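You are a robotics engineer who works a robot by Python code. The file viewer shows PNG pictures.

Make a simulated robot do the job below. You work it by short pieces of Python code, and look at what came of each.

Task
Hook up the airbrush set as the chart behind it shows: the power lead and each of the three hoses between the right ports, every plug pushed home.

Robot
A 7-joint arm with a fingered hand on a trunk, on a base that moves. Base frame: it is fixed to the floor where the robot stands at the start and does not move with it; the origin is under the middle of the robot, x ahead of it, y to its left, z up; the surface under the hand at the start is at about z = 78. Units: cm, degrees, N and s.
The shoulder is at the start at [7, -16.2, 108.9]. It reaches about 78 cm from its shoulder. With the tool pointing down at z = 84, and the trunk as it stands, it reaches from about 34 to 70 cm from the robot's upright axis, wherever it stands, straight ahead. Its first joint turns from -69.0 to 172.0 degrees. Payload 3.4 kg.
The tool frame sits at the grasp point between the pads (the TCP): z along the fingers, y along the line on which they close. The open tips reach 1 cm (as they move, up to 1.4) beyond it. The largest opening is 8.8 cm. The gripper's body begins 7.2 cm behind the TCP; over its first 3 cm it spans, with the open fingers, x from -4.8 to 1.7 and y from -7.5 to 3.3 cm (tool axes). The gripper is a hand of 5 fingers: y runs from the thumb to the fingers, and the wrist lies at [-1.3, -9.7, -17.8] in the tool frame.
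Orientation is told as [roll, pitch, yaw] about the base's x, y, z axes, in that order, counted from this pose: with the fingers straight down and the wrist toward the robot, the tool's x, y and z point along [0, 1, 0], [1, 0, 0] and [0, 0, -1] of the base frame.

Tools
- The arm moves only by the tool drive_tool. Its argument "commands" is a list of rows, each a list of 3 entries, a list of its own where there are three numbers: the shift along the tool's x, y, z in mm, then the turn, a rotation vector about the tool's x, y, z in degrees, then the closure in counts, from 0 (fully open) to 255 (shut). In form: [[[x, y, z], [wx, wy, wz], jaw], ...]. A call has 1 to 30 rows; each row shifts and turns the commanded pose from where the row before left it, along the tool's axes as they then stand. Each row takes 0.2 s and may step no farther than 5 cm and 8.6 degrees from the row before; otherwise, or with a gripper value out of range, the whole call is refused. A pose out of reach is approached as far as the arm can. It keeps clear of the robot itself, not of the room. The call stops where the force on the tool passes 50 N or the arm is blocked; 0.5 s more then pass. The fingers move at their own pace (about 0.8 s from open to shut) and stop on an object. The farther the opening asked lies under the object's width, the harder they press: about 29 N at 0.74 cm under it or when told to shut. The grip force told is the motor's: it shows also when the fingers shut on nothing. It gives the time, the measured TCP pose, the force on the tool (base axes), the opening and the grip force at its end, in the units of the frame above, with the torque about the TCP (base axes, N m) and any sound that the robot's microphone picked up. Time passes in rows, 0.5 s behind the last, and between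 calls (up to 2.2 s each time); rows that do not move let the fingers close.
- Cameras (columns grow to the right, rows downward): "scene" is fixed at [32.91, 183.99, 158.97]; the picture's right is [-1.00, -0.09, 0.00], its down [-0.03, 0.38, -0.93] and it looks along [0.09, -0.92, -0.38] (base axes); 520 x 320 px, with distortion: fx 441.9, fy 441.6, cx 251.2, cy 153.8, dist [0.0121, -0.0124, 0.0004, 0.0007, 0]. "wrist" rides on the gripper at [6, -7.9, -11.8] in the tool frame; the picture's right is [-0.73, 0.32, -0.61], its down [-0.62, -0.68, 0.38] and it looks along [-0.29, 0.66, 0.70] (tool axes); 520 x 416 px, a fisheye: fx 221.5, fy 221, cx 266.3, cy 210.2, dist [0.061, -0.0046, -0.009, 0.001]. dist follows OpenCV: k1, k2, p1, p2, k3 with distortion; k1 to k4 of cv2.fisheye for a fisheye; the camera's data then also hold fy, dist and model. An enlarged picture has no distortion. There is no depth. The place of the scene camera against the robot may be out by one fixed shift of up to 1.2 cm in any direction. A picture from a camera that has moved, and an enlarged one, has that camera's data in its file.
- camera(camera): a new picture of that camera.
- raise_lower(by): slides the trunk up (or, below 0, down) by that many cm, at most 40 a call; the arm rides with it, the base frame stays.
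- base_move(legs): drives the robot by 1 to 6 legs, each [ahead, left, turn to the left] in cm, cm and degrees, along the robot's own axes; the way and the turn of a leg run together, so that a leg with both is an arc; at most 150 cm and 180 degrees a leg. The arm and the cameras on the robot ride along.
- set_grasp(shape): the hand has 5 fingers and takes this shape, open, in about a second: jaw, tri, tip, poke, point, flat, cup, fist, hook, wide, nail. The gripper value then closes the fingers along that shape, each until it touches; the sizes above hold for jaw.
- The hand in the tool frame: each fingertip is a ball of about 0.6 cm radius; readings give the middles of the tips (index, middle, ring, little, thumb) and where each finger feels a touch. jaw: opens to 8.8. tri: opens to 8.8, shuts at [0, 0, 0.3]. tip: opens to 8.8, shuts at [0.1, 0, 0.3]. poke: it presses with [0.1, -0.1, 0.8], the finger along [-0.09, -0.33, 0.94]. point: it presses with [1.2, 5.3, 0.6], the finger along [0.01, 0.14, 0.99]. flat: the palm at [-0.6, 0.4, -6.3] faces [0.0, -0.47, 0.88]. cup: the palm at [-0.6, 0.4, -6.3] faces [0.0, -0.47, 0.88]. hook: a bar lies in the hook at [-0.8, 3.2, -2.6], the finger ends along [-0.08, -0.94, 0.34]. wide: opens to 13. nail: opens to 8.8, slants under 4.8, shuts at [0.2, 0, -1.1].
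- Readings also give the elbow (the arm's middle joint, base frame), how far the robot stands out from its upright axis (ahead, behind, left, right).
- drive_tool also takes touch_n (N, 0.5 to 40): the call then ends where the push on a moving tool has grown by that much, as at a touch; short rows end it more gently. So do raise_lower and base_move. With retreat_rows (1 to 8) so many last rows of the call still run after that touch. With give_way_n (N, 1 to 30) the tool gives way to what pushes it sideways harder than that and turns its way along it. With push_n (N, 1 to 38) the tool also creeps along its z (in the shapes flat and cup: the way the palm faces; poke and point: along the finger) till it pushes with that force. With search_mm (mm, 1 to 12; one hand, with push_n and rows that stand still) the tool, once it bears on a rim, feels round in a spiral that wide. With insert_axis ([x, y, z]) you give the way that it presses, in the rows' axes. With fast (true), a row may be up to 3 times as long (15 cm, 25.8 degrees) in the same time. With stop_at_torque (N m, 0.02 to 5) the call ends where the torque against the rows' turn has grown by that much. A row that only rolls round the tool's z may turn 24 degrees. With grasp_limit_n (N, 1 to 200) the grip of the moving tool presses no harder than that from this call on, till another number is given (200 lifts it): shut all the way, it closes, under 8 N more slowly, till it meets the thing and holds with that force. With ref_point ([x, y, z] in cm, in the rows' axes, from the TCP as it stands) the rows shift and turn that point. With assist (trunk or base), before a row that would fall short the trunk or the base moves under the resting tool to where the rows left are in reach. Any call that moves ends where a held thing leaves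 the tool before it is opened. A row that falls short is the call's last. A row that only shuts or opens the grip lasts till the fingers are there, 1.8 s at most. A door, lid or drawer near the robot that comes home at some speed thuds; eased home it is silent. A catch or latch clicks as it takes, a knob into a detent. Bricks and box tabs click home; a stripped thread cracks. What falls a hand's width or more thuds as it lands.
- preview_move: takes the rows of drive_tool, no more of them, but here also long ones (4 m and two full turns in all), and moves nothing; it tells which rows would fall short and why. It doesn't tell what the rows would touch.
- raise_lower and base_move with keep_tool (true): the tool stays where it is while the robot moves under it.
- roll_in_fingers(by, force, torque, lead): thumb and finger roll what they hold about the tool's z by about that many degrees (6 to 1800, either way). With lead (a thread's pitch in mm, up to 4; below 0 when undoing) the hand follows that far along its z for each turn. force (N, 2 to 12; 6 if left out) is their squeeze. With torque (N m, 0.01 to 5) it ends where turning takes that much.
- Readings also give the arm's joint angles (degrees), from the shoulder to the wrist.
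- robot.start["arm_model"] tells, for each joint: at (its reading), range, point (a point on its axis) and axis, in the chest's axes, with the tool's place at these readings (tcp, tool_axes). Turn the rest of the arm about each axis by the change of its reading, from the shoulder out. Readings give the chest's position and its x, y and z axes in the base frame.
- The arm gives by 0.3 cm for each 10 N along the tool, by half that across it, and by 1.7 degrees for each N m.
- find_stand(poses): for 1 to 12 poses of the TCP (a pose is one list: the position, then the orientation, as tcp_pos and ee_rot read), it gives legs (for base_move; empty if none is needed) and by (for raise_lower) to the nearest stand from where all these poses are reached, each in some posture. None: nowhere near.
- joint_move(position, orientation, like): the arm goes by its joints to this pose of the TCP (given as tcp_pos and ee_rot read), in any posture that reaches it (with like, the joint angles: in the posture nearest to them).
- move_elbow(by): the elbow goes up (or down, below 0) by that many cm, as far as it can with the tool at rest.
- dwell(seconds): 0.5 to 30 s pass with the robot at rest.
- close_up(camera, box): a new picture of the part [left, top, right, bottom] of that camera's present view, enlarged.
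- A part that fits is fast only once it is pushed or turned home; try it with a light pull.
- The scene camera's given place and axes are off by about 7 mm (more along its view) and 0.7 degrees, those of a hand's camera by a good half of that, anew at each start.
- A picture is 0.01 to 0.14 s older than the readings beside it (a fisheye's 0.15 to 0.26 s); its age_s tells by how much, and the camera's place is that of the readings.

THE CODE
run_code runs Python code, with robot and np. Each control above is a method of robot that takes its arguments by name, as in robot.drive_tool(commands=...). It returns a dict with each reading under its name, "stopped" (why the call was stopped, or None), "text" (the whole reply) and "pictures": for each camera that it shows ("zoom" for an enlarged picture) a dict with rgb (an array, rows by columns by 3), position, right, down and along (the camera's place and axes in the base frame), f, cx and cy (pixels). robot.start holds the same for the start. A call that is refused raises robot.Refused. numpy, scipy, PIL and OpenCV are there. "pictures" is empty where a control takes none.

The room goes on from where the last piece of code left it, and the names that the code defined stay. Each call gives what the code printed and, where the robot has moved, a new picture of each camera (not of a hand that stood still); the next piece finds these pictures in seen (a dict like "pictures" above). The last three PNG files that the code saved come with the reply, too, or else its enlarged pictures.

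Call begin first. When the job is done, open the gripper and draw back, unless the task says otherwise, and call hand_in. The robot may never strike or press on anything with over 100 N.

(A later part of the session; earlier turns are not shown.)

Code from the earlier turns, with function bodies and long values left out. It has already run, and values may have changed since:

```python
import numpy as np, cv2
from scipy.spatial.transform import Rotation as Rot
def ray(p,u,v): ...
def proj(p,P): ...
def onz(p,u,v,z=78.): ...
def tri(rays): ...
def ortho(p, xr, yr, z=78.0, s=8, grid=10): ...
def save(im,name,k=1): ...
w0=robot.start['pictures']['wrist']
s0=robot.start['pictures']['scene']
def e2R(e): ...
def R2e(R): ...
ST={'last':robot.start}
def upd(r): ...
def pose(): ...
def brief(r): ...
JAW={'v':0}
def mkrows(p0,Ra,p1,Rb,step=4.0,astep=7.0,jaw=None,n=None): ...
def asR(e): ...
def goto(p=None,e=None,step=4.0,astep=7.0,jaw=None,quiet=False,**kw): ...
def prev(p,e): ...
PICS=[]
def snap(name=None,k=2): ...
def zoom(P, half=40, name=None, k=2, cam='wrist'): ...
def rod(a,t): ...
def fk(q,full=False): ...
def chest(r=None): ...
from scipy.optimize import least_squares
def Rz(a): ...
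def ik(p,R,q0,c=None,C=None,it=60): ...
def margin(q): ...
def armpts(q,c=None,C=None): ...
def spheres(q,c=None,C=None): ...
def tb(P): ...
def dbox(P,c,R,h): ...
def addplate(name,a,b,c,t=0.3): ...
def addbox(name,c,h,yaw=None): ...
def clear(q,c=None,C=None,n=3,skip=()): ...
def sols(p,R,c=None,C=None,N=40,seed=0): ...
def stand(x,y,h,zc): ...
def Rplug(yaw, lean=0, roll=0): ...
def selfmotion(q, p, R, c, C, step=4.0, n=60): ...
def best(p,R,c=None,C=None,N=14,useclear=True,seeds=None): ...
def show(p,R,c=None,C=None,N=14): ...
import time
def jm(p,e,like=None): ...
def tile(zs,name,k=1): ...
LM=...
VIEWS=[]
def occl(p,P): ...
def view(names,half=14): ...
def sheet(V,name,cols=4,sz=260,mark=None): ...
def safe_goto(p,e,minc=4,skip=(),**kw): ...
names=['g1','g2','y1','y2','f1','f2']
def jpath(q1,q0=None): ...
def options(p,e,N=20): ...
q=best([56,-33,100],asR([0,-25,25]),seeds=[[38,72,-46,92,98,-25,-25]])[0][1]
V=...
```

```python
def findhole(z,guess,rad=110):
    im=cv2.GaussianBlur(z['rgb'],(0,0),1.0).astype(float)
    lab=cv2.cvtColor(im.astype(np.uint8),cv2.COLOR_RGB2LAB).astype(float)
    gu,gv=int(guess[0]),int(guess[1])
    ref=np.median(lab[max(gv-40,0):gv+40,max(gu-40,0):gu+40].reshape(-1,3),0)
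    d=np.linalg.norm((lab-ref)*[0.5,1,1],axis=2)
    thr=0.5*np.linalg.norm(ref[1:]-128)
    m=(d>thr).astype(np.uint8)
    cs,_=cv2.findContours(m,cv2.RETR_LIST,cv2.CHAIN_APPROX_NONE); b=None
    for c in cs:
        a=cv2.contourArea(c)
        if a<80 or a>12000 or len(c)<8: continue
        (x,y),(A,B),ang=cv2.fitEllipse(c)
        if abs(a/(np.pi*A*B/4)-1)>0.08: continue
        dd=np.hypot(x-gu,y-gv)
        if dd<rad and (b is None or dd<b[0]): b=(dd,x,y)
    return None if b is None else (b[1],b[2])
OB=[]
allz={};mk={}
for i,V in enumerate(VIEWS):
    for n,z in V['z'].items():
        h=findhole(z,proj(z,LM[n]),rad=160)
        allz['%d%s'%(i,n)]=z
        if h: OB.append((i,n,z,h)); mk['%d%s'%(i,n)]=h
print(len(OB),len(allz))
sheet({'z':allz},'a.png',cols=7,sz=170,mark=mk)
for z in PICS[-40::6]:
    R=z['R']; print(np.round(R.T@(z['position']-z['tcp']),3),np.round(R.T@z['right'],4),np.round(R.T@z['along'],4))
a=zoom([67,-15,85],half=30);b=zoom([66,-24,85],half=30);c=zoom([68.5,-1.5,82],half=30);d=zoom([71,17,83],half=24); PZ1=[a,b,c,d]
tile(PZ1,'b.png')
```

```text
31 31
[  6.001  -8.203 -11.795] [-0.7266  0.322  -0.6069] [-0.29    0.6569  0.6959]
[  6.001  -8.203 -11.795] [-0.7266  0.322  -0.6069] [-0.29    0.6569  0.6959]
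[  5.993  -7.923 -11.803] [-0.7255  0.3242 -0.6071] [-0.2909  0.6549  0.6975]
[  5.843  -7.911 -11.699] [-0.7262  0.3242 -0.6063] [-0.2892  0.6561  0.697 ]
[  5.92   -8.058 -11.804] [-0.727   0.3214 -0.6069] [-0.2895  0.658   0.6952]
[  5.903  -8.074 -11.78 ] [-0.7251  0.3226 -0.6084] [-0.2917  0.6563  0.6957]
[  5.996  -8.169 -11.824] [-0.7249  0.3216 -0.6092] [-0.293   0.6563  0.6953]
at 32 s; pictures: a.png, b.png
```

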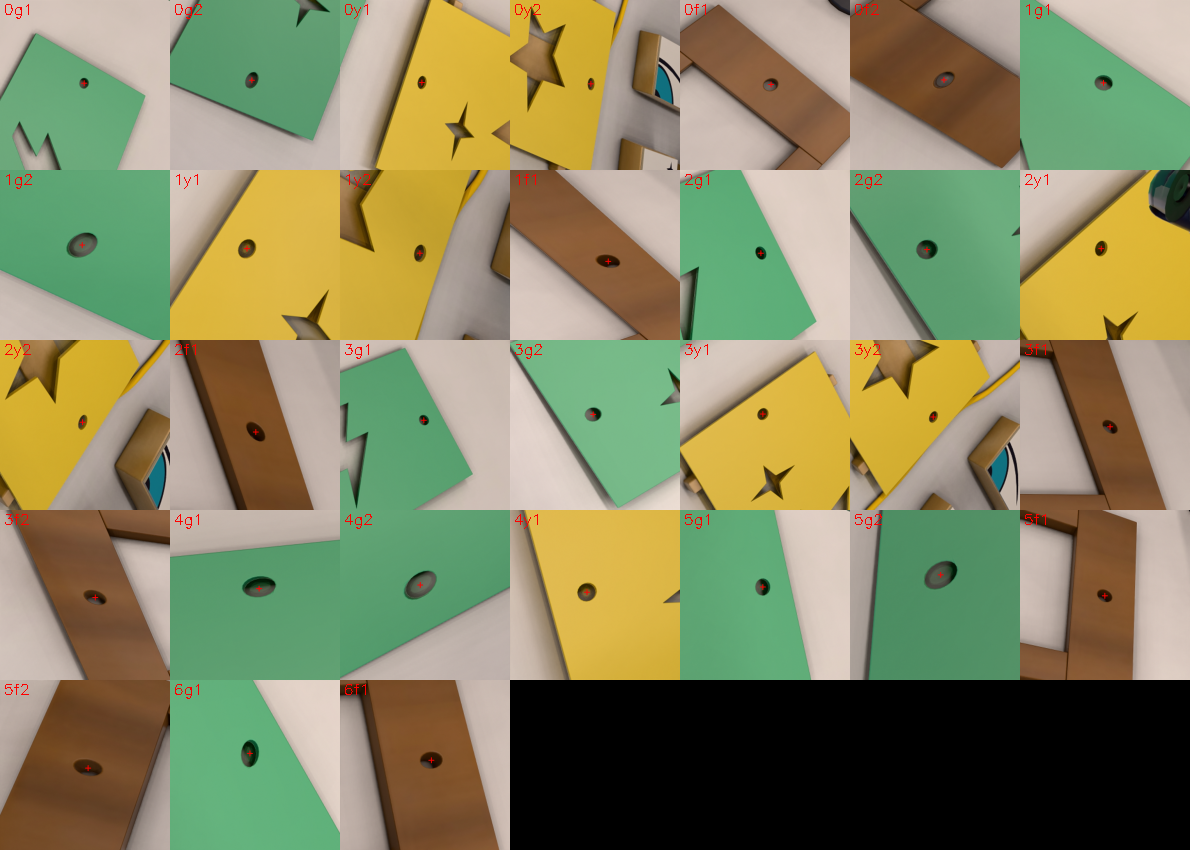

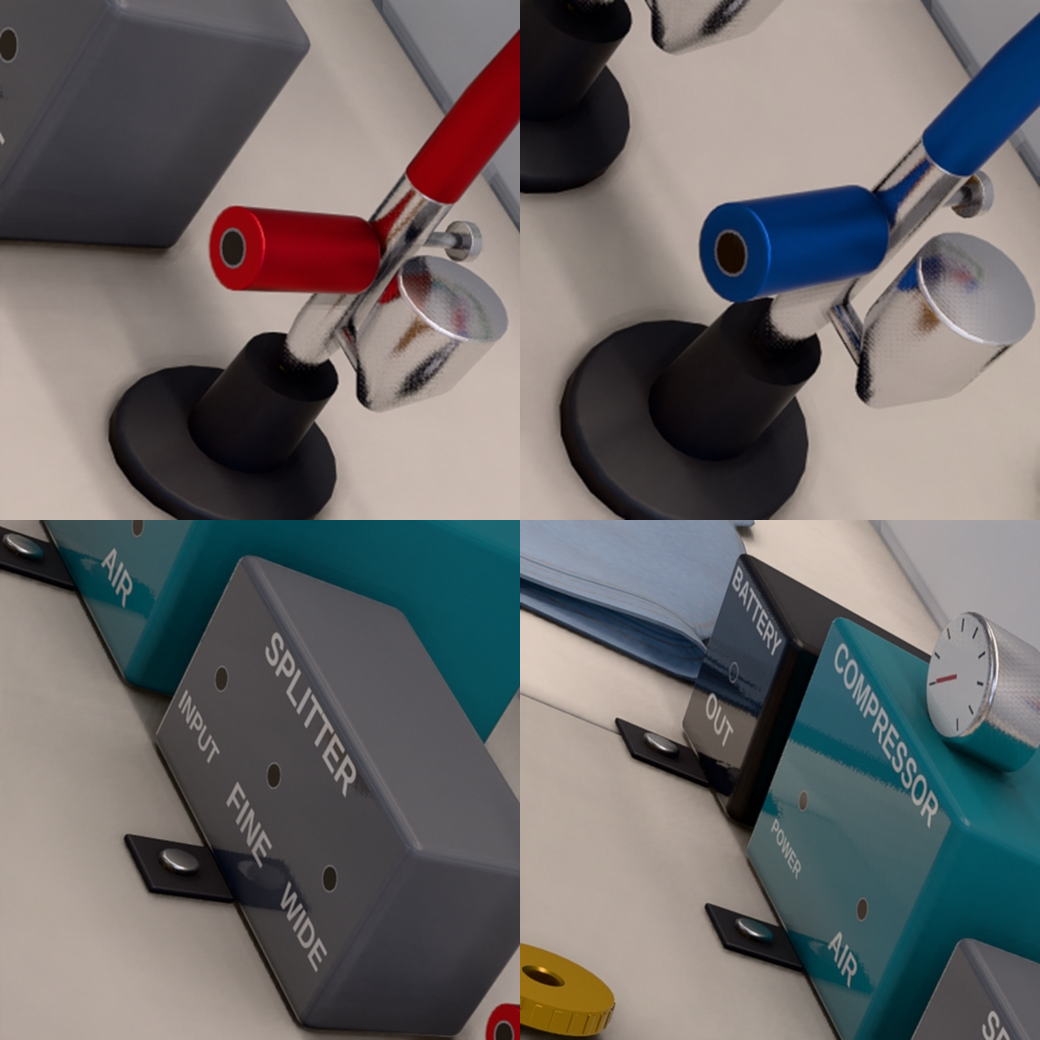

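```python
def camR(z):
    M=np.stack([z['right'],z['down'],z['along']],1); U,_,Vt=np.linalg.svd(M); return U@Vt
CAMT=np.mean([V['p']['R'].T@(V['p']['position']-V['p']['tcp']) for V in VIEWS],0)
CAMR=Rot.from_matrix(np.array([V['p']['R'].T@camR(V['p']) for V in VIEWS])).mean().as_matrix()
print(CAMT)
def corr(z,x,mode='cam'):
    if mode=='cam': R=camR(z); o=np.array(z['position'],float)
    else: R=z['R']@CAMR; o=z['tcp']+z['R']@CAMT
    o=o+R@x[:3]; R=R@Rot.from_rotvec(np.radians(x[3:6])).as_matrix()
    y=dict(z); y.update(position=o,right=R[:,0],down=R[:,1],along=R[:,2]); return y
def resid(x,mode):
    out=[]
    for i,n,z,h in OB:
        o,d=ray(corr(z,x,mode),*h); P=x[6+3*names.index(n):9+3*names.index(n)]
        out.append(np.cross(P-o,d))
    return np.concatenate(out)
for mode in ['cam','tcp']:
    x0=np.r_[np.zeros(6),np.concatenate([LM[n] for n in names])]
    s=least_squares(resid,x0,args=(mode,))
    e=np.linalg.norm(s.fun.reshape(-1,3),axis=1)
    cov=np.linalg.inv(s.jac.T@s.jac)*np.sum(s.fun**2)/(2*len(OB)-len(x0))
    print(mode,np.round(s.x[:6],3),'sd',np.round(np.sqrt(np.diag(cov))[:6],3),'rms',np.sqrt((e**2).mean())); print(np.round(s.x[6:].reshape(-1,3),2)); print(np.round(e,2))
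    if mode=='cam': XC=s.x[:6].copy()
```

```text
[  5.95435411  -8.06275061 -11.78279259]
cam [ 0.156  0.189  0.075  0.039 -0.275 -0.164] sd [0.106 0.089 0.089 0.108 0.162 0.117] rms 0.10885746444146996
[[ 58.17 -43.89  78.8 ]
 [ 42.74 -41.59  78.77]
 [ 46.65 -53.77  79.16]
 [ 44.29 -68.95  79.35]
 [ 58.41 -23.02  78.83]
 [ 43.54 -18.4   78.89]]
[0.11 0.1  0.07 0.03 0.07 0.07 0.06 0.08 0.06 0.1  0.03 0.13 0.16 0.11
 0.09 0.18 0.13 0.16 0.17 0.14 0.1  0.13 0.07 0.11 0.1  0.07 0.12 0.01
 0.1  0.07 0.18]
tcp [ 0.494  0.153  0.027 -0.018 -0.477  0.168] sd [0.116 0.098 0.097 0.119 0.177 0.127] rms 0.11901541770187735
[[ 58.3  -43.96  78.88]
 [ 42.8  -41.61  78.87]
 [ 46.68 -53.89  79.16]
 [ 44.23 -69.11  79.32]
 [ 58.53 -23.06  79.13]
 [ 43.71 -18.45  79.26]]
[0.16 0.11 0.05 0.06 0.11 0.08 0.11 0.13 0.1  0.11 0.04 0.08 0.16 0.11
 0.12 0.15 0.11 0.15 0.19 0.15 0.04 0.11 0.13 0.12 0.13 0.11 0.17 0.08
 0.09 0.13 0.13]
at 32 s; pictures: none, as the robot has not moved
```

```python
def C_(z): return corr(z,XC,'cam')
def cray(z,u,v): return ray(C_(z),u,v)
def cproj(z,P): return proj(C_(z),P)
PO={'red':[(PZ1[0],232,247)],'blue':[(PZ1[1],731-520,253)],'input':[(PZ1[2],221.5,678-520)],'fine':[(PZ1[2],273.5,775-520)],'wide':[(PZ1[2],330,879-520)],
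    'out':[(PZ1[3],734-520,672-520)],'power':[(PZ1[3],803-520,800-520)],'air':[(PZ1[3],862-520,909-520)]}
r=safe_goto([56,-33,116],[0,-15,15])
r=safe_goto([58,-8,116],[0,-5,0])
p=snap('a.png')
a=zoom([67,-15,85],half=24);b=zoom([66,-24,85],half=24);c=zoom([68.5,-1.5,82],half=30);d=zoom([71,17,83],half=30); PZ2=[a,b,c,d]
tile(PZ2,'b.png')
```

```text
t 34.0 stop None pos [56.16, -32.8, 115.75] rot [-0.1, -15.0, 15.1] F [-0.8, -0.2, 0.1] T [0.01, 0.02, 0.03] w 0.67 ff 0.2
   q [65.0, 68.6, -43.2, 97.0, 75.9, -62.4, 8.3] elb [19.71, -44.23, 120.11] base [-0.12, 0.29, -0.0] chest [0.02, -0.36, 124.0]
t 36.6 stop None pos [57.95, -8.1, 116.04] rot [-0.3, -5.3, 0.1] F [-0.7, 0.5, 0.5] T [0.02, 0.03, -0.03] w 0.67 ff 0.0
   q [95.7, 35.2, -83.0, 101.3, 57.8, -82.0, 66.4] elb [33.66, -31.64, 128.26] base [-0.12, 0.29, -0.0] chest [0.02, -0.17, 125.46]
at 37 s; pictures: scene, wrist, a.png, b.png
```

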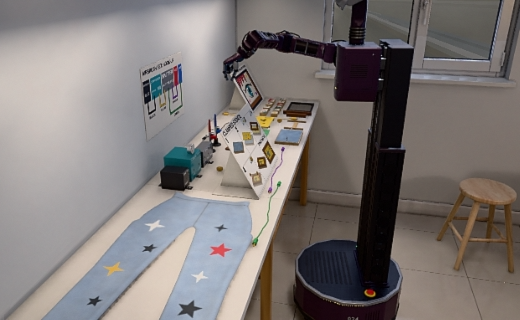

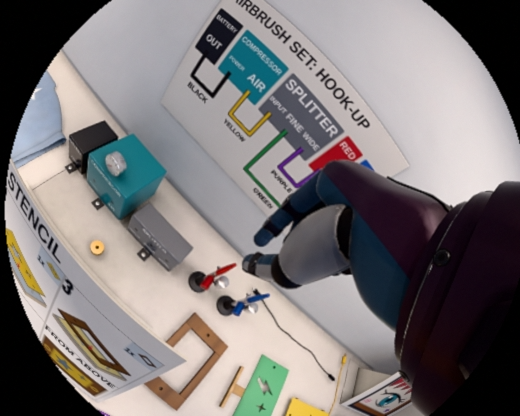

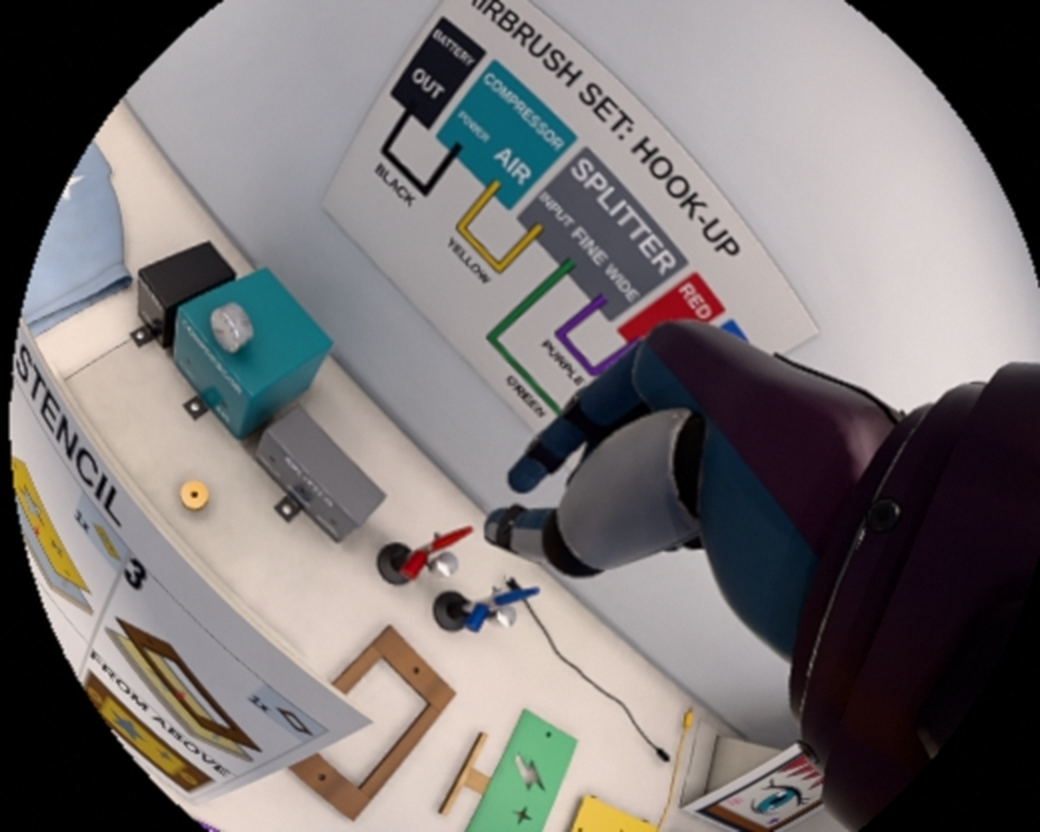

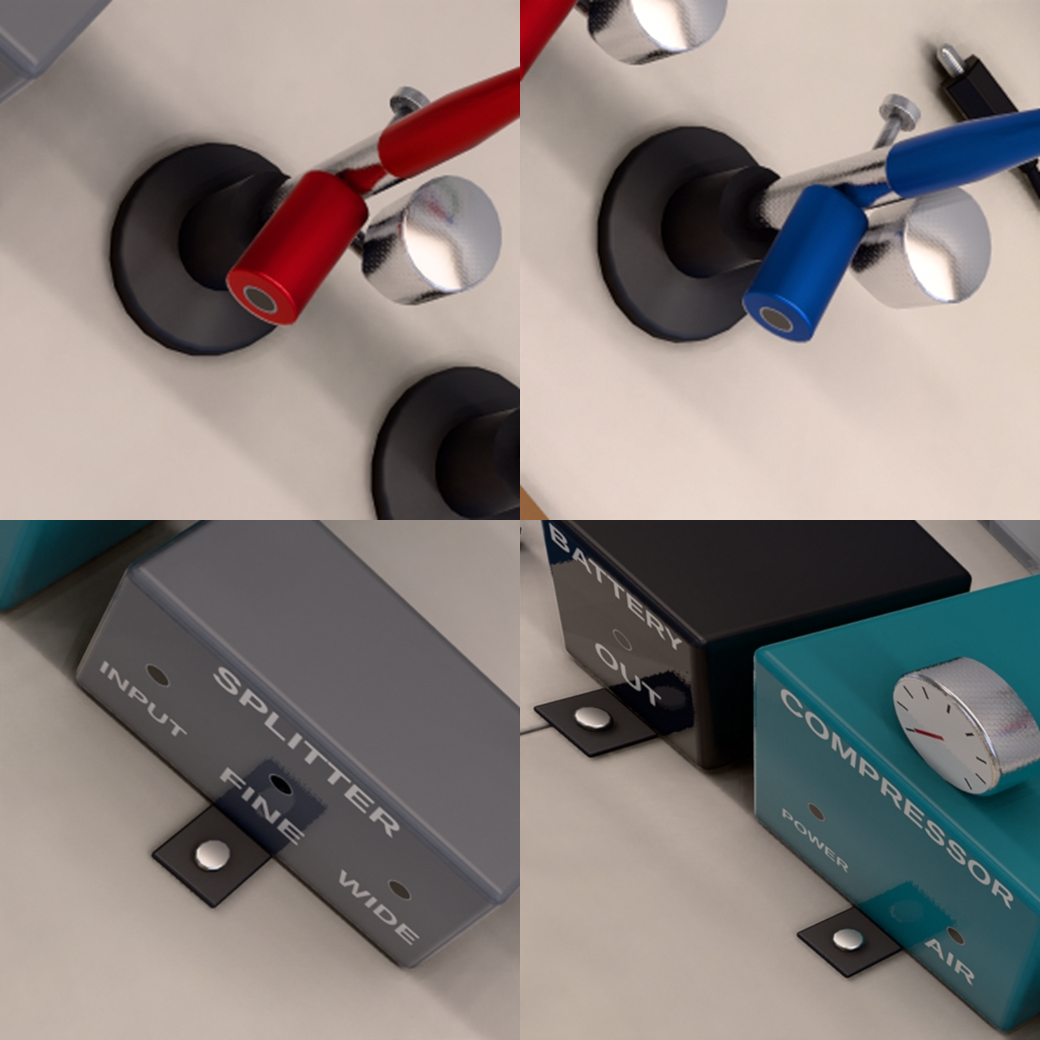

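```python
PO['red'].append((PZ2[0],260,298)); PO['blue'].append((PZ2[1],776-520,319))
PO['input'].append((PZ2[2],157,675-520)); PO['fine'].append((PZ2[2],280,784-520)); PO['wide'].append((PZ2[2],399,889-520))
PO['out'].append((PZ2[3],622-520,638-520)); PO['power'].append((PZ2[3],817-520,811-520)); PO['air'].append((PZ2[3],956-520,935-520))
PORT={}
def solveports():
    for n,l in PO.items():
        P,e=tri([cray(*x) for x in l]); PORT[n]=P; print(n,np.round(P,2),np.round(e,2),'table frame',np.round(tb(P),2))
solveports()
pa=VIEWS[-1]['p']; pb=p
print('gauge',tri([cray(PZ1[3],955-520,675-520),cray(PZ2[3],942-520,735-520)]))
print('comp top left',tri([cray(PZ1[3],836-520,620-520),cray(PZ2[3],757-520,652-520)]))
print('batt top right',tri([cray(PZ1[3],792-520,650-520),cray(PZ2[3],697-520,643-520)]))
print('split top left',tri([cray(PZ1[2],246,558-520),cray(PZ2[2],130,567-520)]))
print('split top right',tri([cray(PZ1[2],415,850-520),cray(PZ2[2],500,902-520)]))
print('screw split',tri([cray(PZ1[2],178,860-520),cray(PZ2[2],212,854-520)]))
print('screw batt',tri([cray(PZ1[3],660-520,743-520),cray(PZ2[3],592-520,717-520)]))
print('red tip',tri([cray(pa,385/2,300/2),cray(pb,470/2,531/2)]))
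print('blue tip',tri([cray(pa,446/2,391/2),cray(pb,536/2,591/2)]))
print('sign top right',tri([cray(w0,101,60),cray(pb,371/2,722/2)]))
save(ortho(C_(p),(30,95),(-40,50),s=11),'a.png')
```

```text
red [ 65.43 -15.13  85.66] [0.09 0.09] table frame [66.75 -7.4  85.66]
blue [ 64.11 -24.05  85.53] [0.09 0.09] table frame [ 66.48 -16.41  85.53]
input [68.05  2.53 82.92] [0.04 0.04] table frame [67.29 10.46 82.92]
fine [67.41 -1.86 82.84] [0.06 0.06] table frame [67.16  6.02 82.84]
wide [66.77 -6.28 82.76] [0.07 0.07] table frame [67.05  1.56 82.76]
out [71.36 24.47 83.18] [0.02 0.02] table frame [68.02 32.63 83.18]
power [70.13 16.36 83.11] [0.05 0.05] table frame [67.74 24.43 83.11]
air [69.2  10.14 83.01] [0.05 0.05] table frame [67.55 18.15 83.01]
gauge (array([70.86379959, 13.16103582, 91.04885995]), [0.0461211567696727, 0.04612115676967769])
comp top left (array([70.73210075, 19.15032512, 88.75534562]), [0.04185016609887276, 0.04185016609887724])
batt top right (array([71.25459122, 21.6941788 , 86.05590697]), [0.037176254571503434, 0.037176254571501345])
split top left (array([68.64295329,  4.58051793, 86.11621893]), [0.04366310564823398, 0.04366310564824453])
split top right (array([66.63569973, -8.41330711, 86.06926455]), [0.05228428584228584, 0.052284285842271495])
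screw split (array([66.24382441, -1.66969014, 78.86415452]), [0.09359106433645195, 0.09359106433645241])
screw batt (array([70.17100677, 24.63054127, 79.22471356]), [0.03982785234310864, 0.039827852343114735])
red tip (array([ 68.65274751, -15.71662375,  94.61284699]), [0.013460937015464813, 0.01346093701548708])
blue tip (array([ 67.45116331, -24.52534247,  94.44791282]), [0.034634963986095176, 0.034634963986096244])
sign top right (array([ 49.9984504 , -11.02135186, 104.35855351]), [0.008485734749098972, 0.008485734749108128])
at 37 s; pictures: a.png
```

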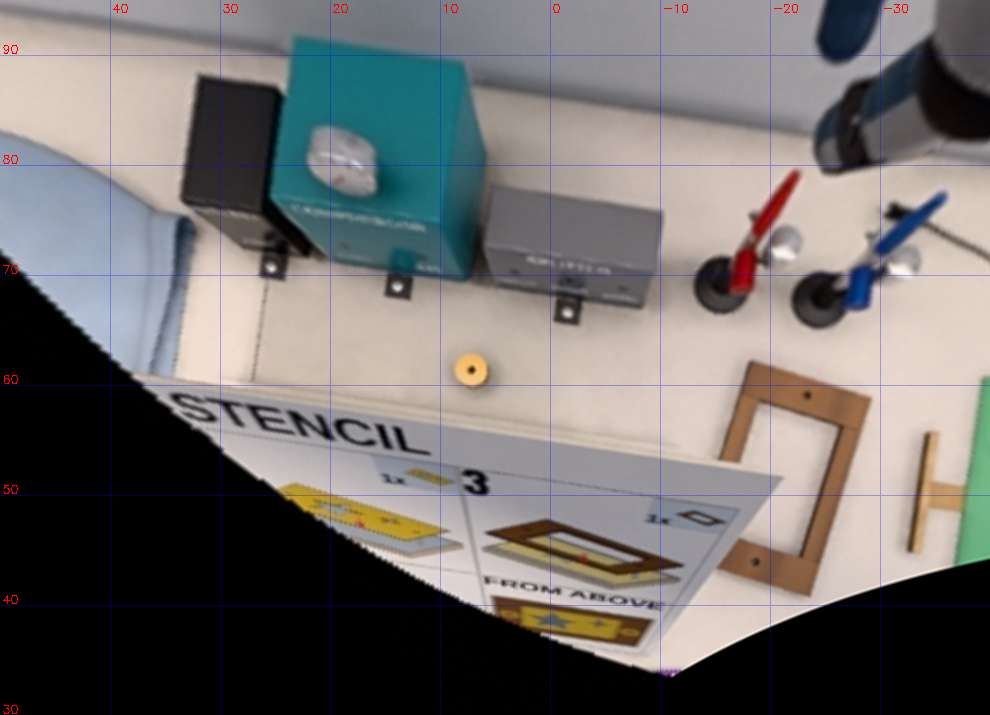

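```python
TH=-8.3
r=safe_goto([40,-15,118],[0,0,10])
options([18,5,100],[0,0,60])
z=zoom((290,265),half=80,cam='scene',name='a.png')
```

```text
t 38.0 stop None pos [39.64, -15.17, 117.98] rot [0.2, 0.1, 10.1] F [0.8, 0.2, 0.0] T [-0.02, -0.02, -0.01] w 0.67 ff 0.1
   q [135.8, 60.8, -113.5, 137.9, 83.1, -70.5, 68.8] elb [19.87, -41.87, 136.28] base [-0.12, 0.29, -0.0] chest [0.04, -0.27, 124.47]
at 38 s; pictures: scene, wrist, a.png
```

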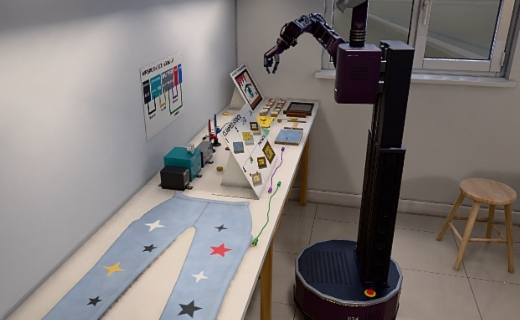

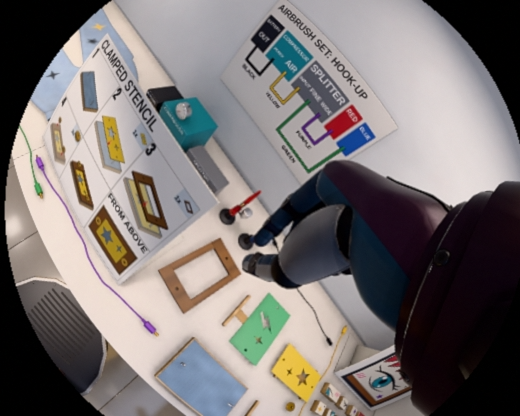

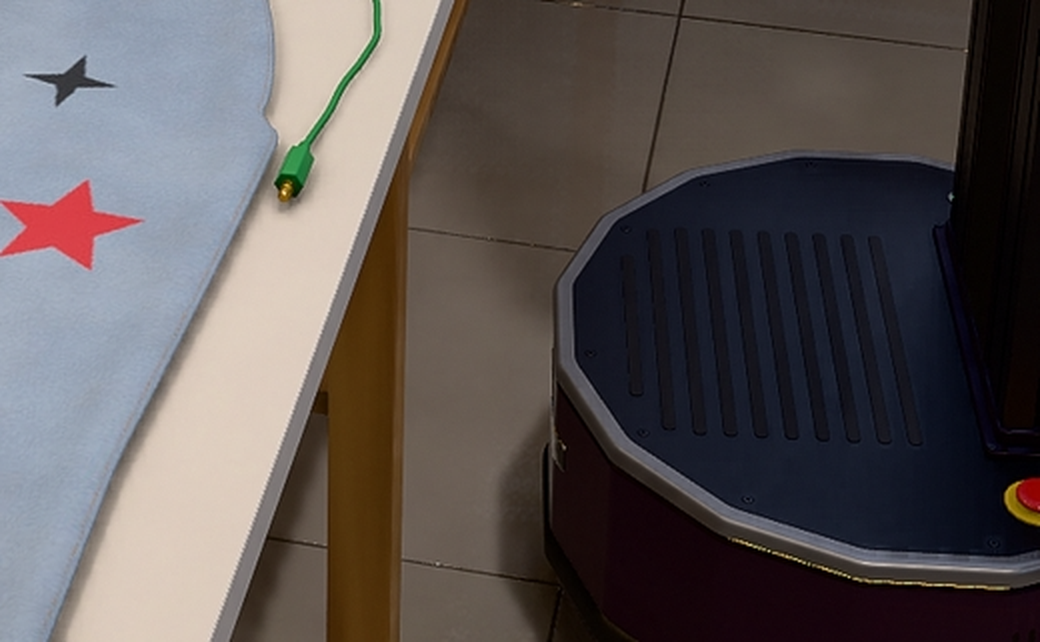

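```python
r=safe_goto([36,-32,122],[0,0,10])
r=upd(robot.base_move(legs=[[-10,0,0],[0,0,60]])); brief(r)
p=snap('a.png')
```

```text
NOT MOVED [36, -32, 122] (20.0, 'fing', 'sign') would fall short: row 4, 5 (row 4: joint 1, 6 at its end (1 is at the shoulder); short by 0.7 cm and 0.0 degrees; another posture of the arm reaches the last pose; with assist the robot looks for a place from which the rows are in reach)
t 42.0 stop None pos [22.46, 27.37, 118.12] rot [0.2, 0.3, 70.8] F [0.5, 0.2, 0.3] T [-0.01, -0.01, 0.02] w 0.67 ff 0.1
   q [135.8, 60.8, -113.5, 137.9, 83.3, -70.6, 68.7] elb [36.43, -3.03, 136.44] base [-10.15, -0.09, 61.0] chest [-9.92, -0.11, 124.59]
at 42 s; pictures: scene, wrist, a.png
```

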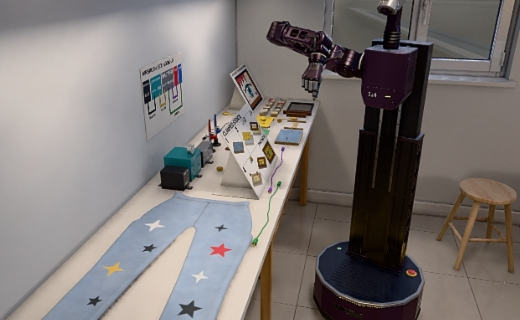

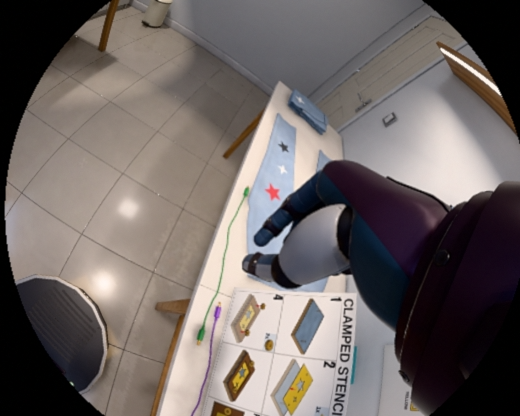

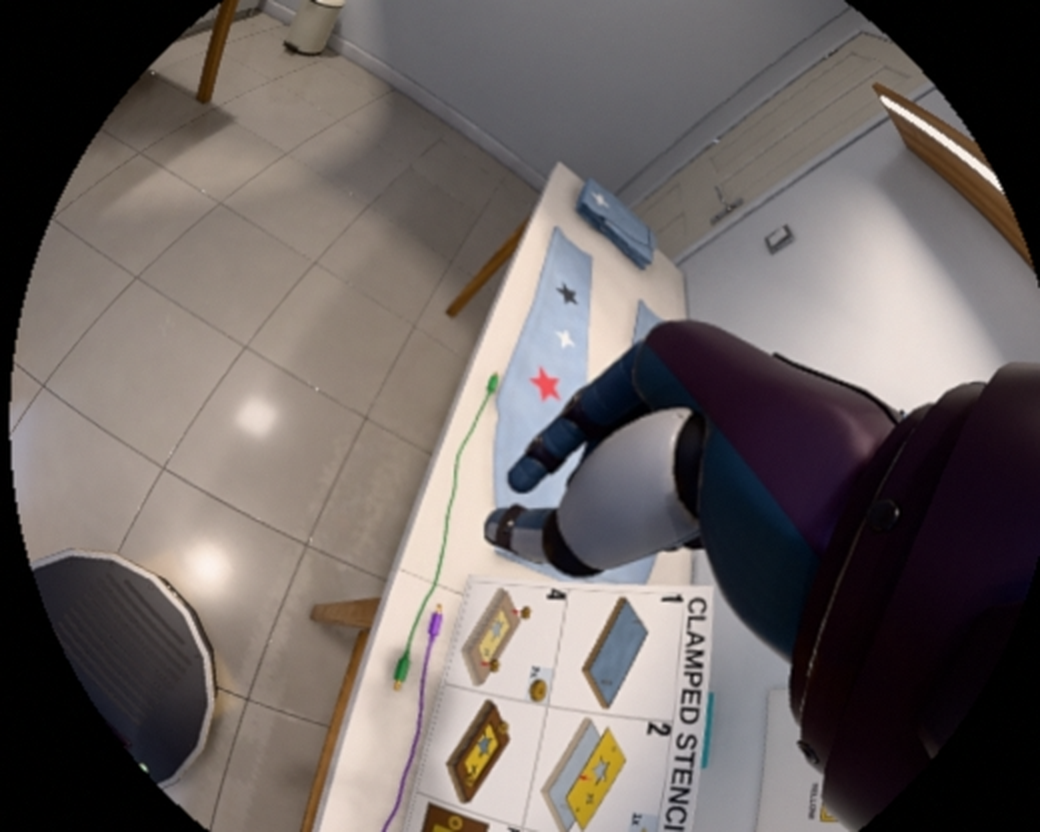

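```python
pc=C_(p)
for nm,(u,v),z in [('leg foot a',(314,605),0),('leg foot b',(312,619),0),('far leg',(449,314),0),('edge',(397,570),78),('edge2',(325,810),78),('edge3',(480,345),78),('sign bl',(470,578),78.5),('sign tl',(713,587),104.4),('green L',(492,383),78.7),('green R',(403,668),78.7),('purple L',(436,624),78.7)]:
    P=onz(pc,u/2,v/2,z); print(nm,np.round(P,1),np.round(tb(P),1))
a=zoom((492/2,383/2),half=22); b=zoom((403/2,668/2),half=22); c=zoom((436/2,624/2),half=22); d=zoom((350/2,612/2),half=30)
tile([a,b,c,d],'a.png'); save(ortho(pc,(20,90),(-10,90),s=10),'b.png')
```

```text
leg foot a [36.8 30.2  0. ] [32.1 35.2  0. ]
leg foot b [37.1 26.3  0. ] [32.9 31.4  0. ]
far leg [ 56.9 150.3   0. ] [ 34.6 157.    0. ]
edge [32.1 31.4 78. ] [27.2 35.7 78. ]
edge2 [27.8  2.5 78. ] [27.2  6.4 78. ]
edge3 [38. 70. 78.] [27.4 74.8 78. ]
sign bl [41.9 32.5 78.5] [36.8 38.2 78.5]
sign tl [ 56.8  30.6 104.4] [ 51.8  38.5 104.4]
green L [40.9 63.2 78.7] [31.4 68.4 78.7]
green R [34.5 20.1 78.7] [31.3 24.8 78.7]
purple L [37.9 25.9 78.7] [33.8 31.1 78.7]
at 42 s; pictures: a.png, b.png
```

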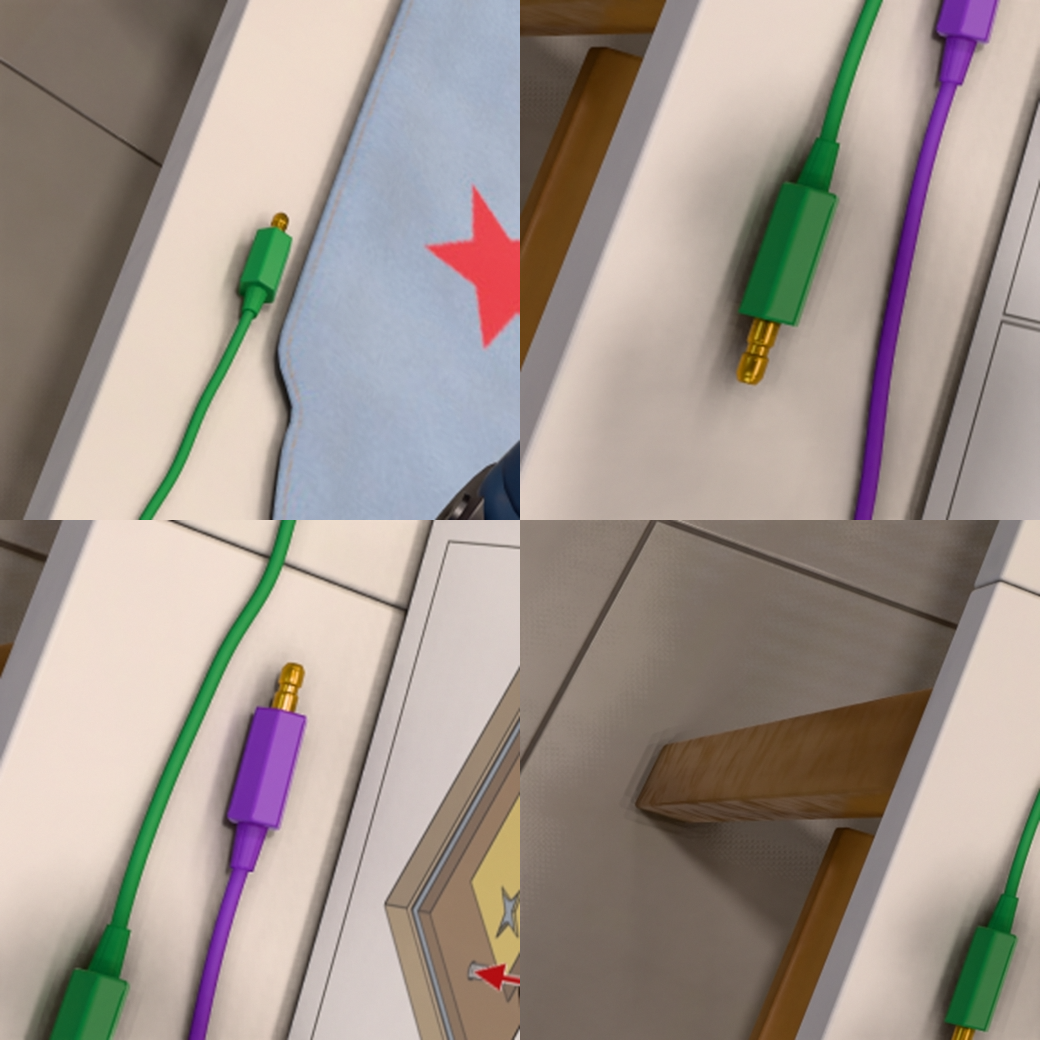

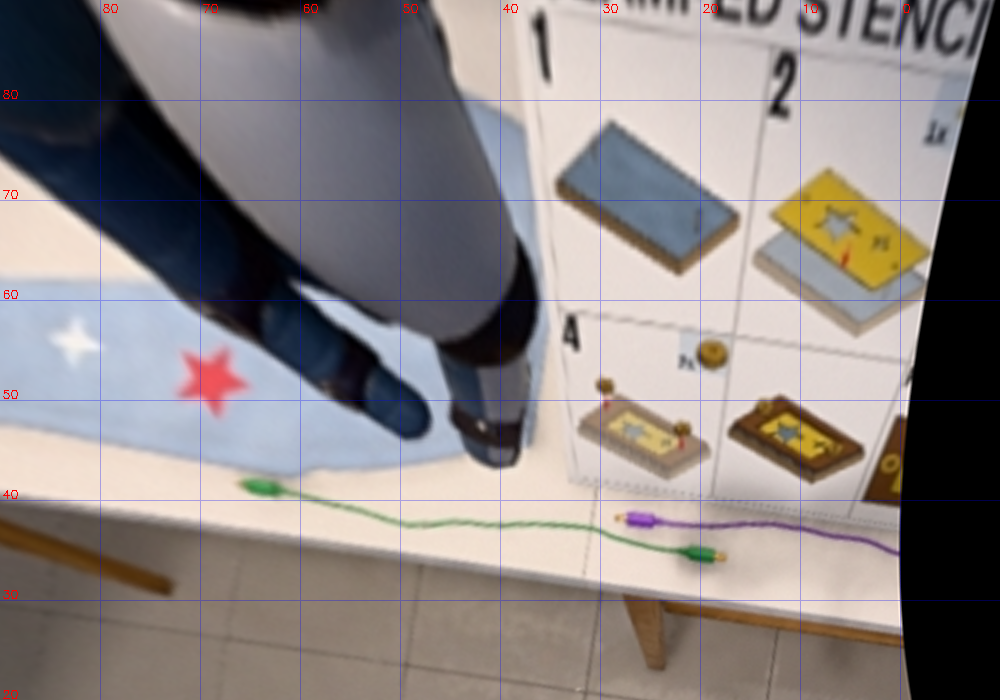

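```python
sa=zoom((190,168),half=43,cam='scene',name='a.png'); sb=zoom((212,135),half=43,cam='scene',name='b.png')
print(sa['f'],sb['f'])
```

```text
2672.6 2672.6
at 42 s; pictures: a.png, b.png
```

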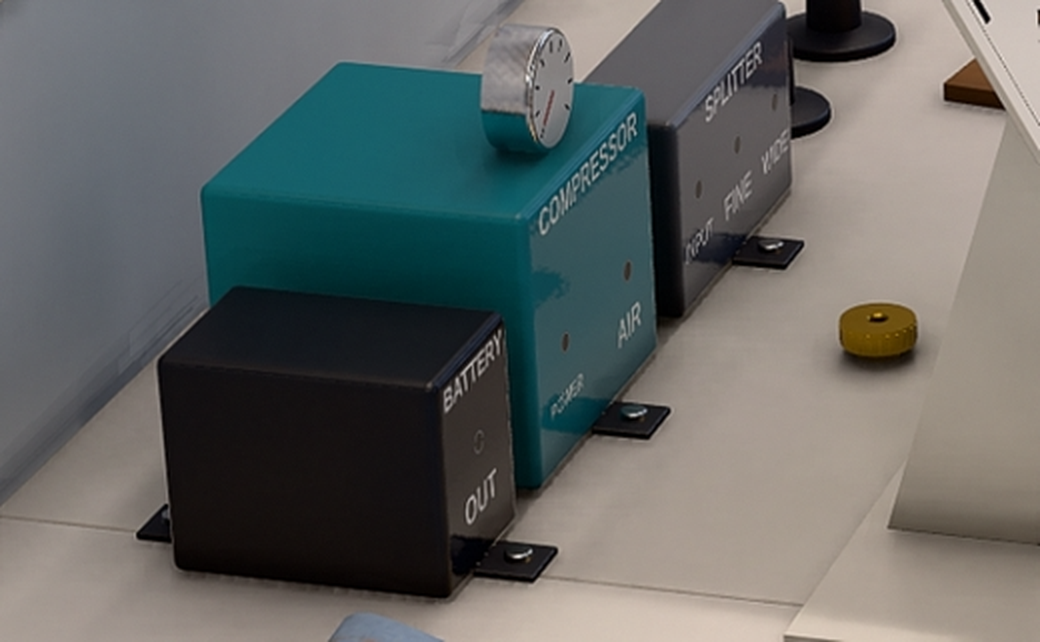

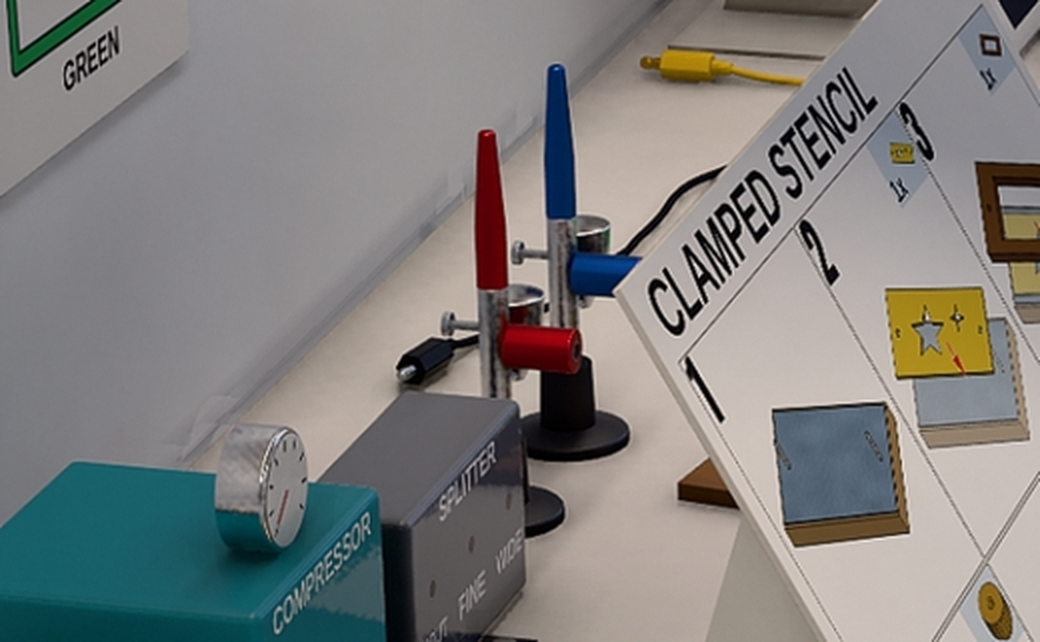

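```python
def h2(U,V,k=2): return ((U+0.5)/k-0.5,(V+0.5)/k-0.5)
SP=[(sa,h2(479,442),PORT['out']),(sa,h2(566,342),PORT['power']),(sa,h2(628,270),PORT['air']),(sa,h2(699,189),PORT['input']),(sa,h2(738,144),PORT['fine']),(sa,h2(775,102),PORT['wide']),
    (sb,h2(577,351),PORT['red']),(sb,h2(486,132),[68.65,-15.72,94.61]),(sb,h2(556,67),[67.45,-24.53,94.45]),(sb,h2(616,291),[56.8,30.6,104.4]),
    (s0,h2(638,603,2.5),[40.9,63.2,78.7]),(s0,h2(698,460,2.5),[34.5,20.1,78.7]),(s0,h2(708,373,2.5),[33.2,-19.3,78.7])]
def rs(x):
    out=[]
    for i,(z,h,P) in enumerate(SP):
        o,d=ray(corr(z,x),*h); out.append(np.cross(np.array(P)-o,d)*(1 if i<9 else 0.3))
    return np.r_[np.concatenate(out),x[:3]*0.1,x[3:]*0.1]
s=least_squares(rs,np.zeros(6)); XS=s.x; print(np.round(XS,2)); print(np.round(np.linalg.norm(s.fun[:-6].reshape(-1,3),axis=1),2))
def S_(z): return corr(z,XS)
def ony(p,u,v,y):
    o,d=ray(p,u,v); return o+d*(y-o[1])/d[1]
for nm,U,V in [('chest front top',845,222),('chest rear top',942,222),('chest front bottom',838,346),('chest rear bottom',928,348),('mast rear top',1028,176),('mast front',905,700),('mast rear',968,712),('mast mid',1012,375)]:
    print(nm,np.round(ony(S_(s0),U/2.5,V/2.5,9),1))
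```

```text
[ 2.11 -1.06  1.59 -0.31  0.1   1.01]
[0.22 0.17 0.08 0.05 0.04 0.06 0.09 0.01 0.17 0.23 0.36 0.13 0.12]
chest front top [ 11.9   9.  115.9]
chest rear top [ -3.   9. 116.]
chest front bottom [11.8  9.  95.1]
chest rear bottom [-2.7  9.  95. ]
mast rear top [-15.2   9.  123.2]
mast front [-4.5  9.  24.4]
mast rear [-16.3   9.   22.3]
mast mid [-16.6   9.   90.5]
at 42 s; pictures: none, as the robot has not moved
```

```python
def W(u,v,z): return Rz(TH)@np.array([u,v,z],float)
OBS={}
addplate('sign',W(36.6,-3.8,78),W(36.6,38.5,78),W(51.5,-3.8,104.5),0.4)
addbox('signback',W(50,17.3,82),[5,15,4])
addbox('table',W(56,0,76),[29,200,2]); addbox('wall',W(95,0,120),[10,200,100])
addplate('eye',[53.5,-79,78],[49,-110,78],[67,-81,102])
for n in PORT: print(n,np.round(tb(PORT[n]),2))
addbox('splitter',W(69.5,7.9,82),[2.5,6.9,4.2]); addbox('comp',W(72.2,23.1,83.4),[5.2,6.3,5.5]); addbox('batt',W(71.2,34.5,82),[4.2,3.2,4.2]); addbox('gauge',W(69.2,23.2,91),[1,2,2.1])
addbox('red',W(70.2,-5.6,86.3),[0.7,0.7,8.4]); addbox('blue',W(70.2,-14.6,86.3),[0.7,0.7,8.4])
def tstand(u,v,h,zc): return W(u,v,zc),Rz(h+TH)
def stand_ok(u,v,h,zc):
    if np.hypot(u-34,v-33.3)<31.6: return False
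    R=Rz(h)[:2,:2]
    if max((R@np.array(c))[0]+u for c in [(-4,9),(-4,-9),(-17,9),(-17,-9)])>23.5: return False
    if u>24: return False
    return True
SEEDS=[[38,72,-46,92,98,-25,-25],[80,20,-120,70,-100,60,0],[-22,123,0,64,103,-55,47],[-22,123,0,64,-79,56,-132],[116,19,95,64,-102,-55,-26],[90,63,-117,62,-39,44,114],[30,0,8,43,119,60,-57],[100,-10,130,80,20,30,-90],[100,-10,130,80,-150,-30,80],[80,20,-120,70,80,-60,150],[60,60,-100,70,-100,50,-40]]
def score(p,R,st):
    c,C=tstand(*st); b=best(p,R,c,C,seeds=SEEDS)
    return b[0] if b else (-99,None,0)
print(np.round(Rplug(0,0,30)@[-1.3,-9.7,-17.8],1))
def portpose(n,lean,roll,off=1.4): return PORT[n]-off*W(1,0,0),Rplug(TH,lean,roll)
t0=time.time()
for n,sts in [('fine',[(u,v,h,z) for (u,v) in [(20,4),(20,-10),(14,9)] for h in (0,30,60) for z in (115,125)]),('out',[(u,v,h,z) for (u,v) in [(20,4),(20,62)] for h in (-20,0,30,60) for z in (115,125)])]:
    for lean,roll in [(12,0),(12,30)]:
        out=[]
        for st in sts:
            if not stand_ok(*st): continue
            s,q,nn=score(*portpose(n,lean,roll),st)
            if q is not None: out.append((s,st,q,nn))
        out.sort(key=lambda x:-x[0]); print(n,lean,roll)
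        for s,st,q,nn in out[:5]: print('  ',st,np.round(q).astype(int),'m',round(margin(q)),nn,clear(q,*tstand(*st),n=3,skip=('table',)))
print(time.time()-t0)
```

```text
red [66.93 -5.53 85.66]
blue [ 66.91 -14.55  85.53]
input [66.97 12.33 82.92]
fine [66.97  7.89 82.84]
wide [66.98  3.43 82.76]
out [67.08 34.51 83.18]
power [67.03 26.31 83.11]
air [67.02 20.02 83.01]
[-1.3 -0.5 20.3]
fine 12 0
   (20, 4, 30, 125) [  86   18 -141   93  -96   77   23] m 4 3 [(1.4, 'fing', 'splitter'), (1.4, 'thumb', 'splitter'), (2.4, 'palm', 'splitter')]
   (20, 4, 0, 115) [ 102  -20 -141   81  -76   77    3] m 3 3 [(1.4, 'fing', 'splitter'), (1.4, 'thumb', 'splitter'), (2.4, 'palm', 'splitter')]
   (20, 4, 0, 125) [  82  -20 -144   65  -87   78    3] m 3 2 [(1.4, 'fing', 'splitter'), (1.4, 'thumb', 'splitter'), (2.4, 'palm', 'splitter')]
   (20, 4, 30, 115) [ 105   18 -146  107  -85   76   23] m 1 2 [(1.4, 'fing', 'splitter'), (1.4, 'thumb', 'splitter'), (2.4, 'palm', 'splitter')]
   (20, -10, 30, 125) [  83   -8 -146   58  -73   78    7] m 1 2 [(1.4, 'fing', 'splitter'), (1.4, 'thumb', 'splitter'), (2.4, 'palm', 'splitter')]
fine 12 30
   (20, 4, 0, 115) [  99    7 -127  101  -98   61   13] m 20 9 [(1.3, 'fing', 'splitter'), (1.6, 'palm', 'splitter'), (1.8, 'thumb', 'splitter')]
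   (20, 4, 0, 125) [  80    7 -124   88 -112   62   11] m 19 10 [(1.3, 'fing', 'splitter'), (1.6, 'palm', 'splitter'), (1.8, 'thumb', 'splitter')]
   (20, -10, 30, 125) [  83   18 -129   89 -106   60   28] m 18 10 [(1.3, 'fing', 'splitter'), (1.6, 'palm', 'splitter'), (1.8, 'thumb', 'splitter')]
   (20, 4, 30, 125) [  80   45 -126  110 -124   63   27] m 18 10 [(1.3, 'fing', 'splitter'), (1.6, 'palm', 'splitter'), (1.8, 'thumb', 'splitter')]
   (20, -10, 30, 115) [  99   21 -129  102  -95   63   28] m 18 8 [(1.3, 'fing', 'splitter'), (1.6, 'palm', 'splitter'), (1.8, 'thumb', 'splitter')]
out 12 0
   (20, 62, 30, 115) [ 92  -2 127 126 -34 -27 -31] m 18 31 [(1.4, 'fing', 'batt'), (1.5, 'thumb', 'batt'), (2.6, 'palm', 'batt')]
   (20, 62, 30, 125) [ 71  -6 128 111 -34 -28 -12] m 17 28 [(1.4, 'fing', 'batt'), (1.5, 'thumb', 'batt'), (2.6, 'palm', 'batt')]
   (20, 62, -20, 125) [  84    9 -137   83 -120   72  -13] m 9 5 [(1.1, 'fore', 'sign'), (1.4, 'fing', 'batt'), (1.5, 'thumb', 'batt')]
   (20, 62, 0, 125) [  85   36 -138   98 -127   75   -3] m 6 3 [(1.4, 'fing', 'batt'), (1.5, 'thumb', 'batt'), (2.4, 'fore', 'sign')]
   (20, 62, -20, 115) [ 103    9 -142   97 -108   70  -12] m 5 4 [(1.2, 'fore', 'sign'), (1.4, 'fing', 'batt'), (1.5, 'thumb', 'batt')]
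out 12 30
   (20, 62, 0, 125) [  75   58 -116   97 -121   53  -27] m 28 18 [(1.0, 'fore', 'sign'), (1.0, 'palm', 'comp'), (1.2, 'fing', 'batt')]
   (20, 62, 30, 115) [  50  109  -90  119 -114   50  -30] m 25 32 [(1.0, 'fore', 'sign'), (1.0, 'palm', 'comp'), (1.2, 'fing', 'batt')]
   (20, 62, 30, 125) [  64   95 -118  107 -128   39  -18] m 29 31 [(1.0, 'palm', 'comp'), (1.2, 'fing', 'batt'), (1.8, 'fing', 'comp')]
   (20, 62, -20, 125) [  80   28 -121   83   69  -52  145] m 26 15 [(0.4, 'fore', 'sign'), (1.0, 'palm', 'comp'), (1.2, 'fing', 'batt')]
   (20, 4, 30, 125) [  79   -5 -127   54  -87   62   11] m 18 12 [(1.0, 'palm', 'comp'), (1.2, 'fing', 'batt'), (1.8, 'fing', 'comp')]
11.382121086120605
at 42 s; pictures: none, as the robot has not moved
```

```python
r=upd(robot.set_grasp(shape='tri')); print(r['fingertips'],r['grip_width'])
for j in (180,212):
    r=upd(robot.drive_tool(commands=[[[0,0,0],[0,0,0],j]])); print(j,r['fingertips'],r['grip_width'])
JAW['v']=212
a=snap(); z=zoom(proj(S_(s0),pose()[0]+[0,0,7]),half=43,cam='scene'); tile([a,z],'a.png',1.5)
def score1(p,R,st,sgn=1):
    c,C=tstand(*st); out=[]
    for s in SEEDS:
        q,ok=ik(p,R,s,c,C)
        if not ok: continue
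        if any(np.abs(np.array(f)-q).max(1).min()<10 for f in out): continue
        out.append(selfmotion(q,p,R,c,C))
    qs=[q for f in out for q in f if q[5]*sgn>0 and q[2]<0 and q[0]>20]
    if not qs: return None
    return max(qs,key=margin)
def search(p,R,sts,top=4):
    out=[]
    for st in sts:
        if not stand_ok(*st): continue
        q=score1(p,R,st)
        if q is not None: out.append((margin(q),st,q))
    out.sort(key=lambda x:-x[0])
    for s,st,q in out[:top]: print('  ',st,np.round(q).astype(int),'m',round(s),clear(q,*tstand(*st),n=2,skip=('table',)))
    return out
t0=time.time()
print('purple R'); search(W(35.6,-14.3,79),Rplug(TH-90,10),[(u,v,h,z) for u in (0,12,20) for v in (-40,-20,0,10) for h in (0,45,90) for z in (115,125,135)])
print('purple L'); search(W(33.8,31.1,79),Rplug(TH+93,10),[(u,v,h,z) for u in (-15,0) for v in (0,15,30) for h in (0,45,90) for z in (115,125,135)])
print('tail -u'); search(W(36,-14,79),Rplug(TH+180,10),[(u,v,h,z) for u in (-10,5,20) for v in (-20,0,10) for h in (0,45,90) for z in (115,125,135)])
print(time.time()-t0)
```

```text
[[0.59, 4.66, 0.22], [-0.77, 4.22, 0.44], [-2.12, -0.59, -4.6], [-3.13, -0.65, -5.2], [-0.05, -4.9, 0.1]] 7.8
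180 [[0.63, 1.91, 0.36], [-0.7, 1.89, 0.33], [-2.12, -0.59, -4.6], [-3.13, -0.65, -5.2], [0.01, -1.92, 0.26]] 2.44
212 [[0.69, 1.28, 0.27], [-0.69, 1.32, 0.26], [-2.12, -0.59, -4.6], [-3.13, -0.65, -5.2], [-0.03, -1.41, 0.11]] 1.46
purple R
   (12, -40, 90, 135) [  37   56 -100   77  -49   36   73] m 45 [(1.7, 'fore', 'sign'), (1.7, 'wrist', 'sign')]
   (12, -40, 90, 125) [ 46  70 -99 101 -64  38  94] m 43 [(1.7, 'fore', 'sign'), (1.7, 'wrist', 'sign')]
   (12, 0, 45, 135) [  23   63 -103   96  -92   39   71] m 42 [(1.7, 'fore', 'sign'), (1.7, 'wrist', 'sign')]
   (0, -20, 90, 125) [  23   90 -107  100  -25   31   32] m 40 [(1.7, 'fore', 'sign'), (1.7, 'wrist', 'sign')]
purple L
   (-15, 0, 45, 125) [  73   20 -125   73 -144   57  -43] m 20 [(1.1, 'fing', 'sign'), (1.9, 'palm', 'sign')]
   (-15, 15, 0, 115) [  79   -2 -116   84 -142   61  -68] m 20 [(1.1, 'fing', 'sign'), (1.9, 'palm', 'sign')]
   (-15, 0, 45, 135) [  56    8 -124   39 -145   42  -47] m 19 [(1.1, 'fing', 'sign'), (1.9, 'palm', 'sign')]
   (-15, 0, 45, 115) [  89   25 -129   91 -135   64  -43] m 17 [(1.1, 'fing', 'sign'), (1.9, 'palm', 'sign')]
tail -u
   (-10, -20, 45, 135) [ 32  54 -87  63 -26  26  84] m 55 [(6.2, 'palm', 'sign'), (6.7, 'fing', 'sign')]
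   (-10, -20, 45, 125) [ 42  70 -89  89 -51  22 114] m 55 [(6.2, 'palm', 'sign'), (6.7, 'fing', 'sign')]
   (5, 0, 0, 135) [ 40  43 -97  76 -64  35  95] m 46 [(6.2, 'palm', 'sign'), (6.7, 'fing', 'sign')]
   (20, 0, 0, 135) [ 24  55 -97  99 -95  20 117] m 45 [(6.2, 'palm', 'sign'), (6.7, 'fing', 'sign')]
52.024089336395264
at 46 s; pictures: scene, wrist, a.png
```

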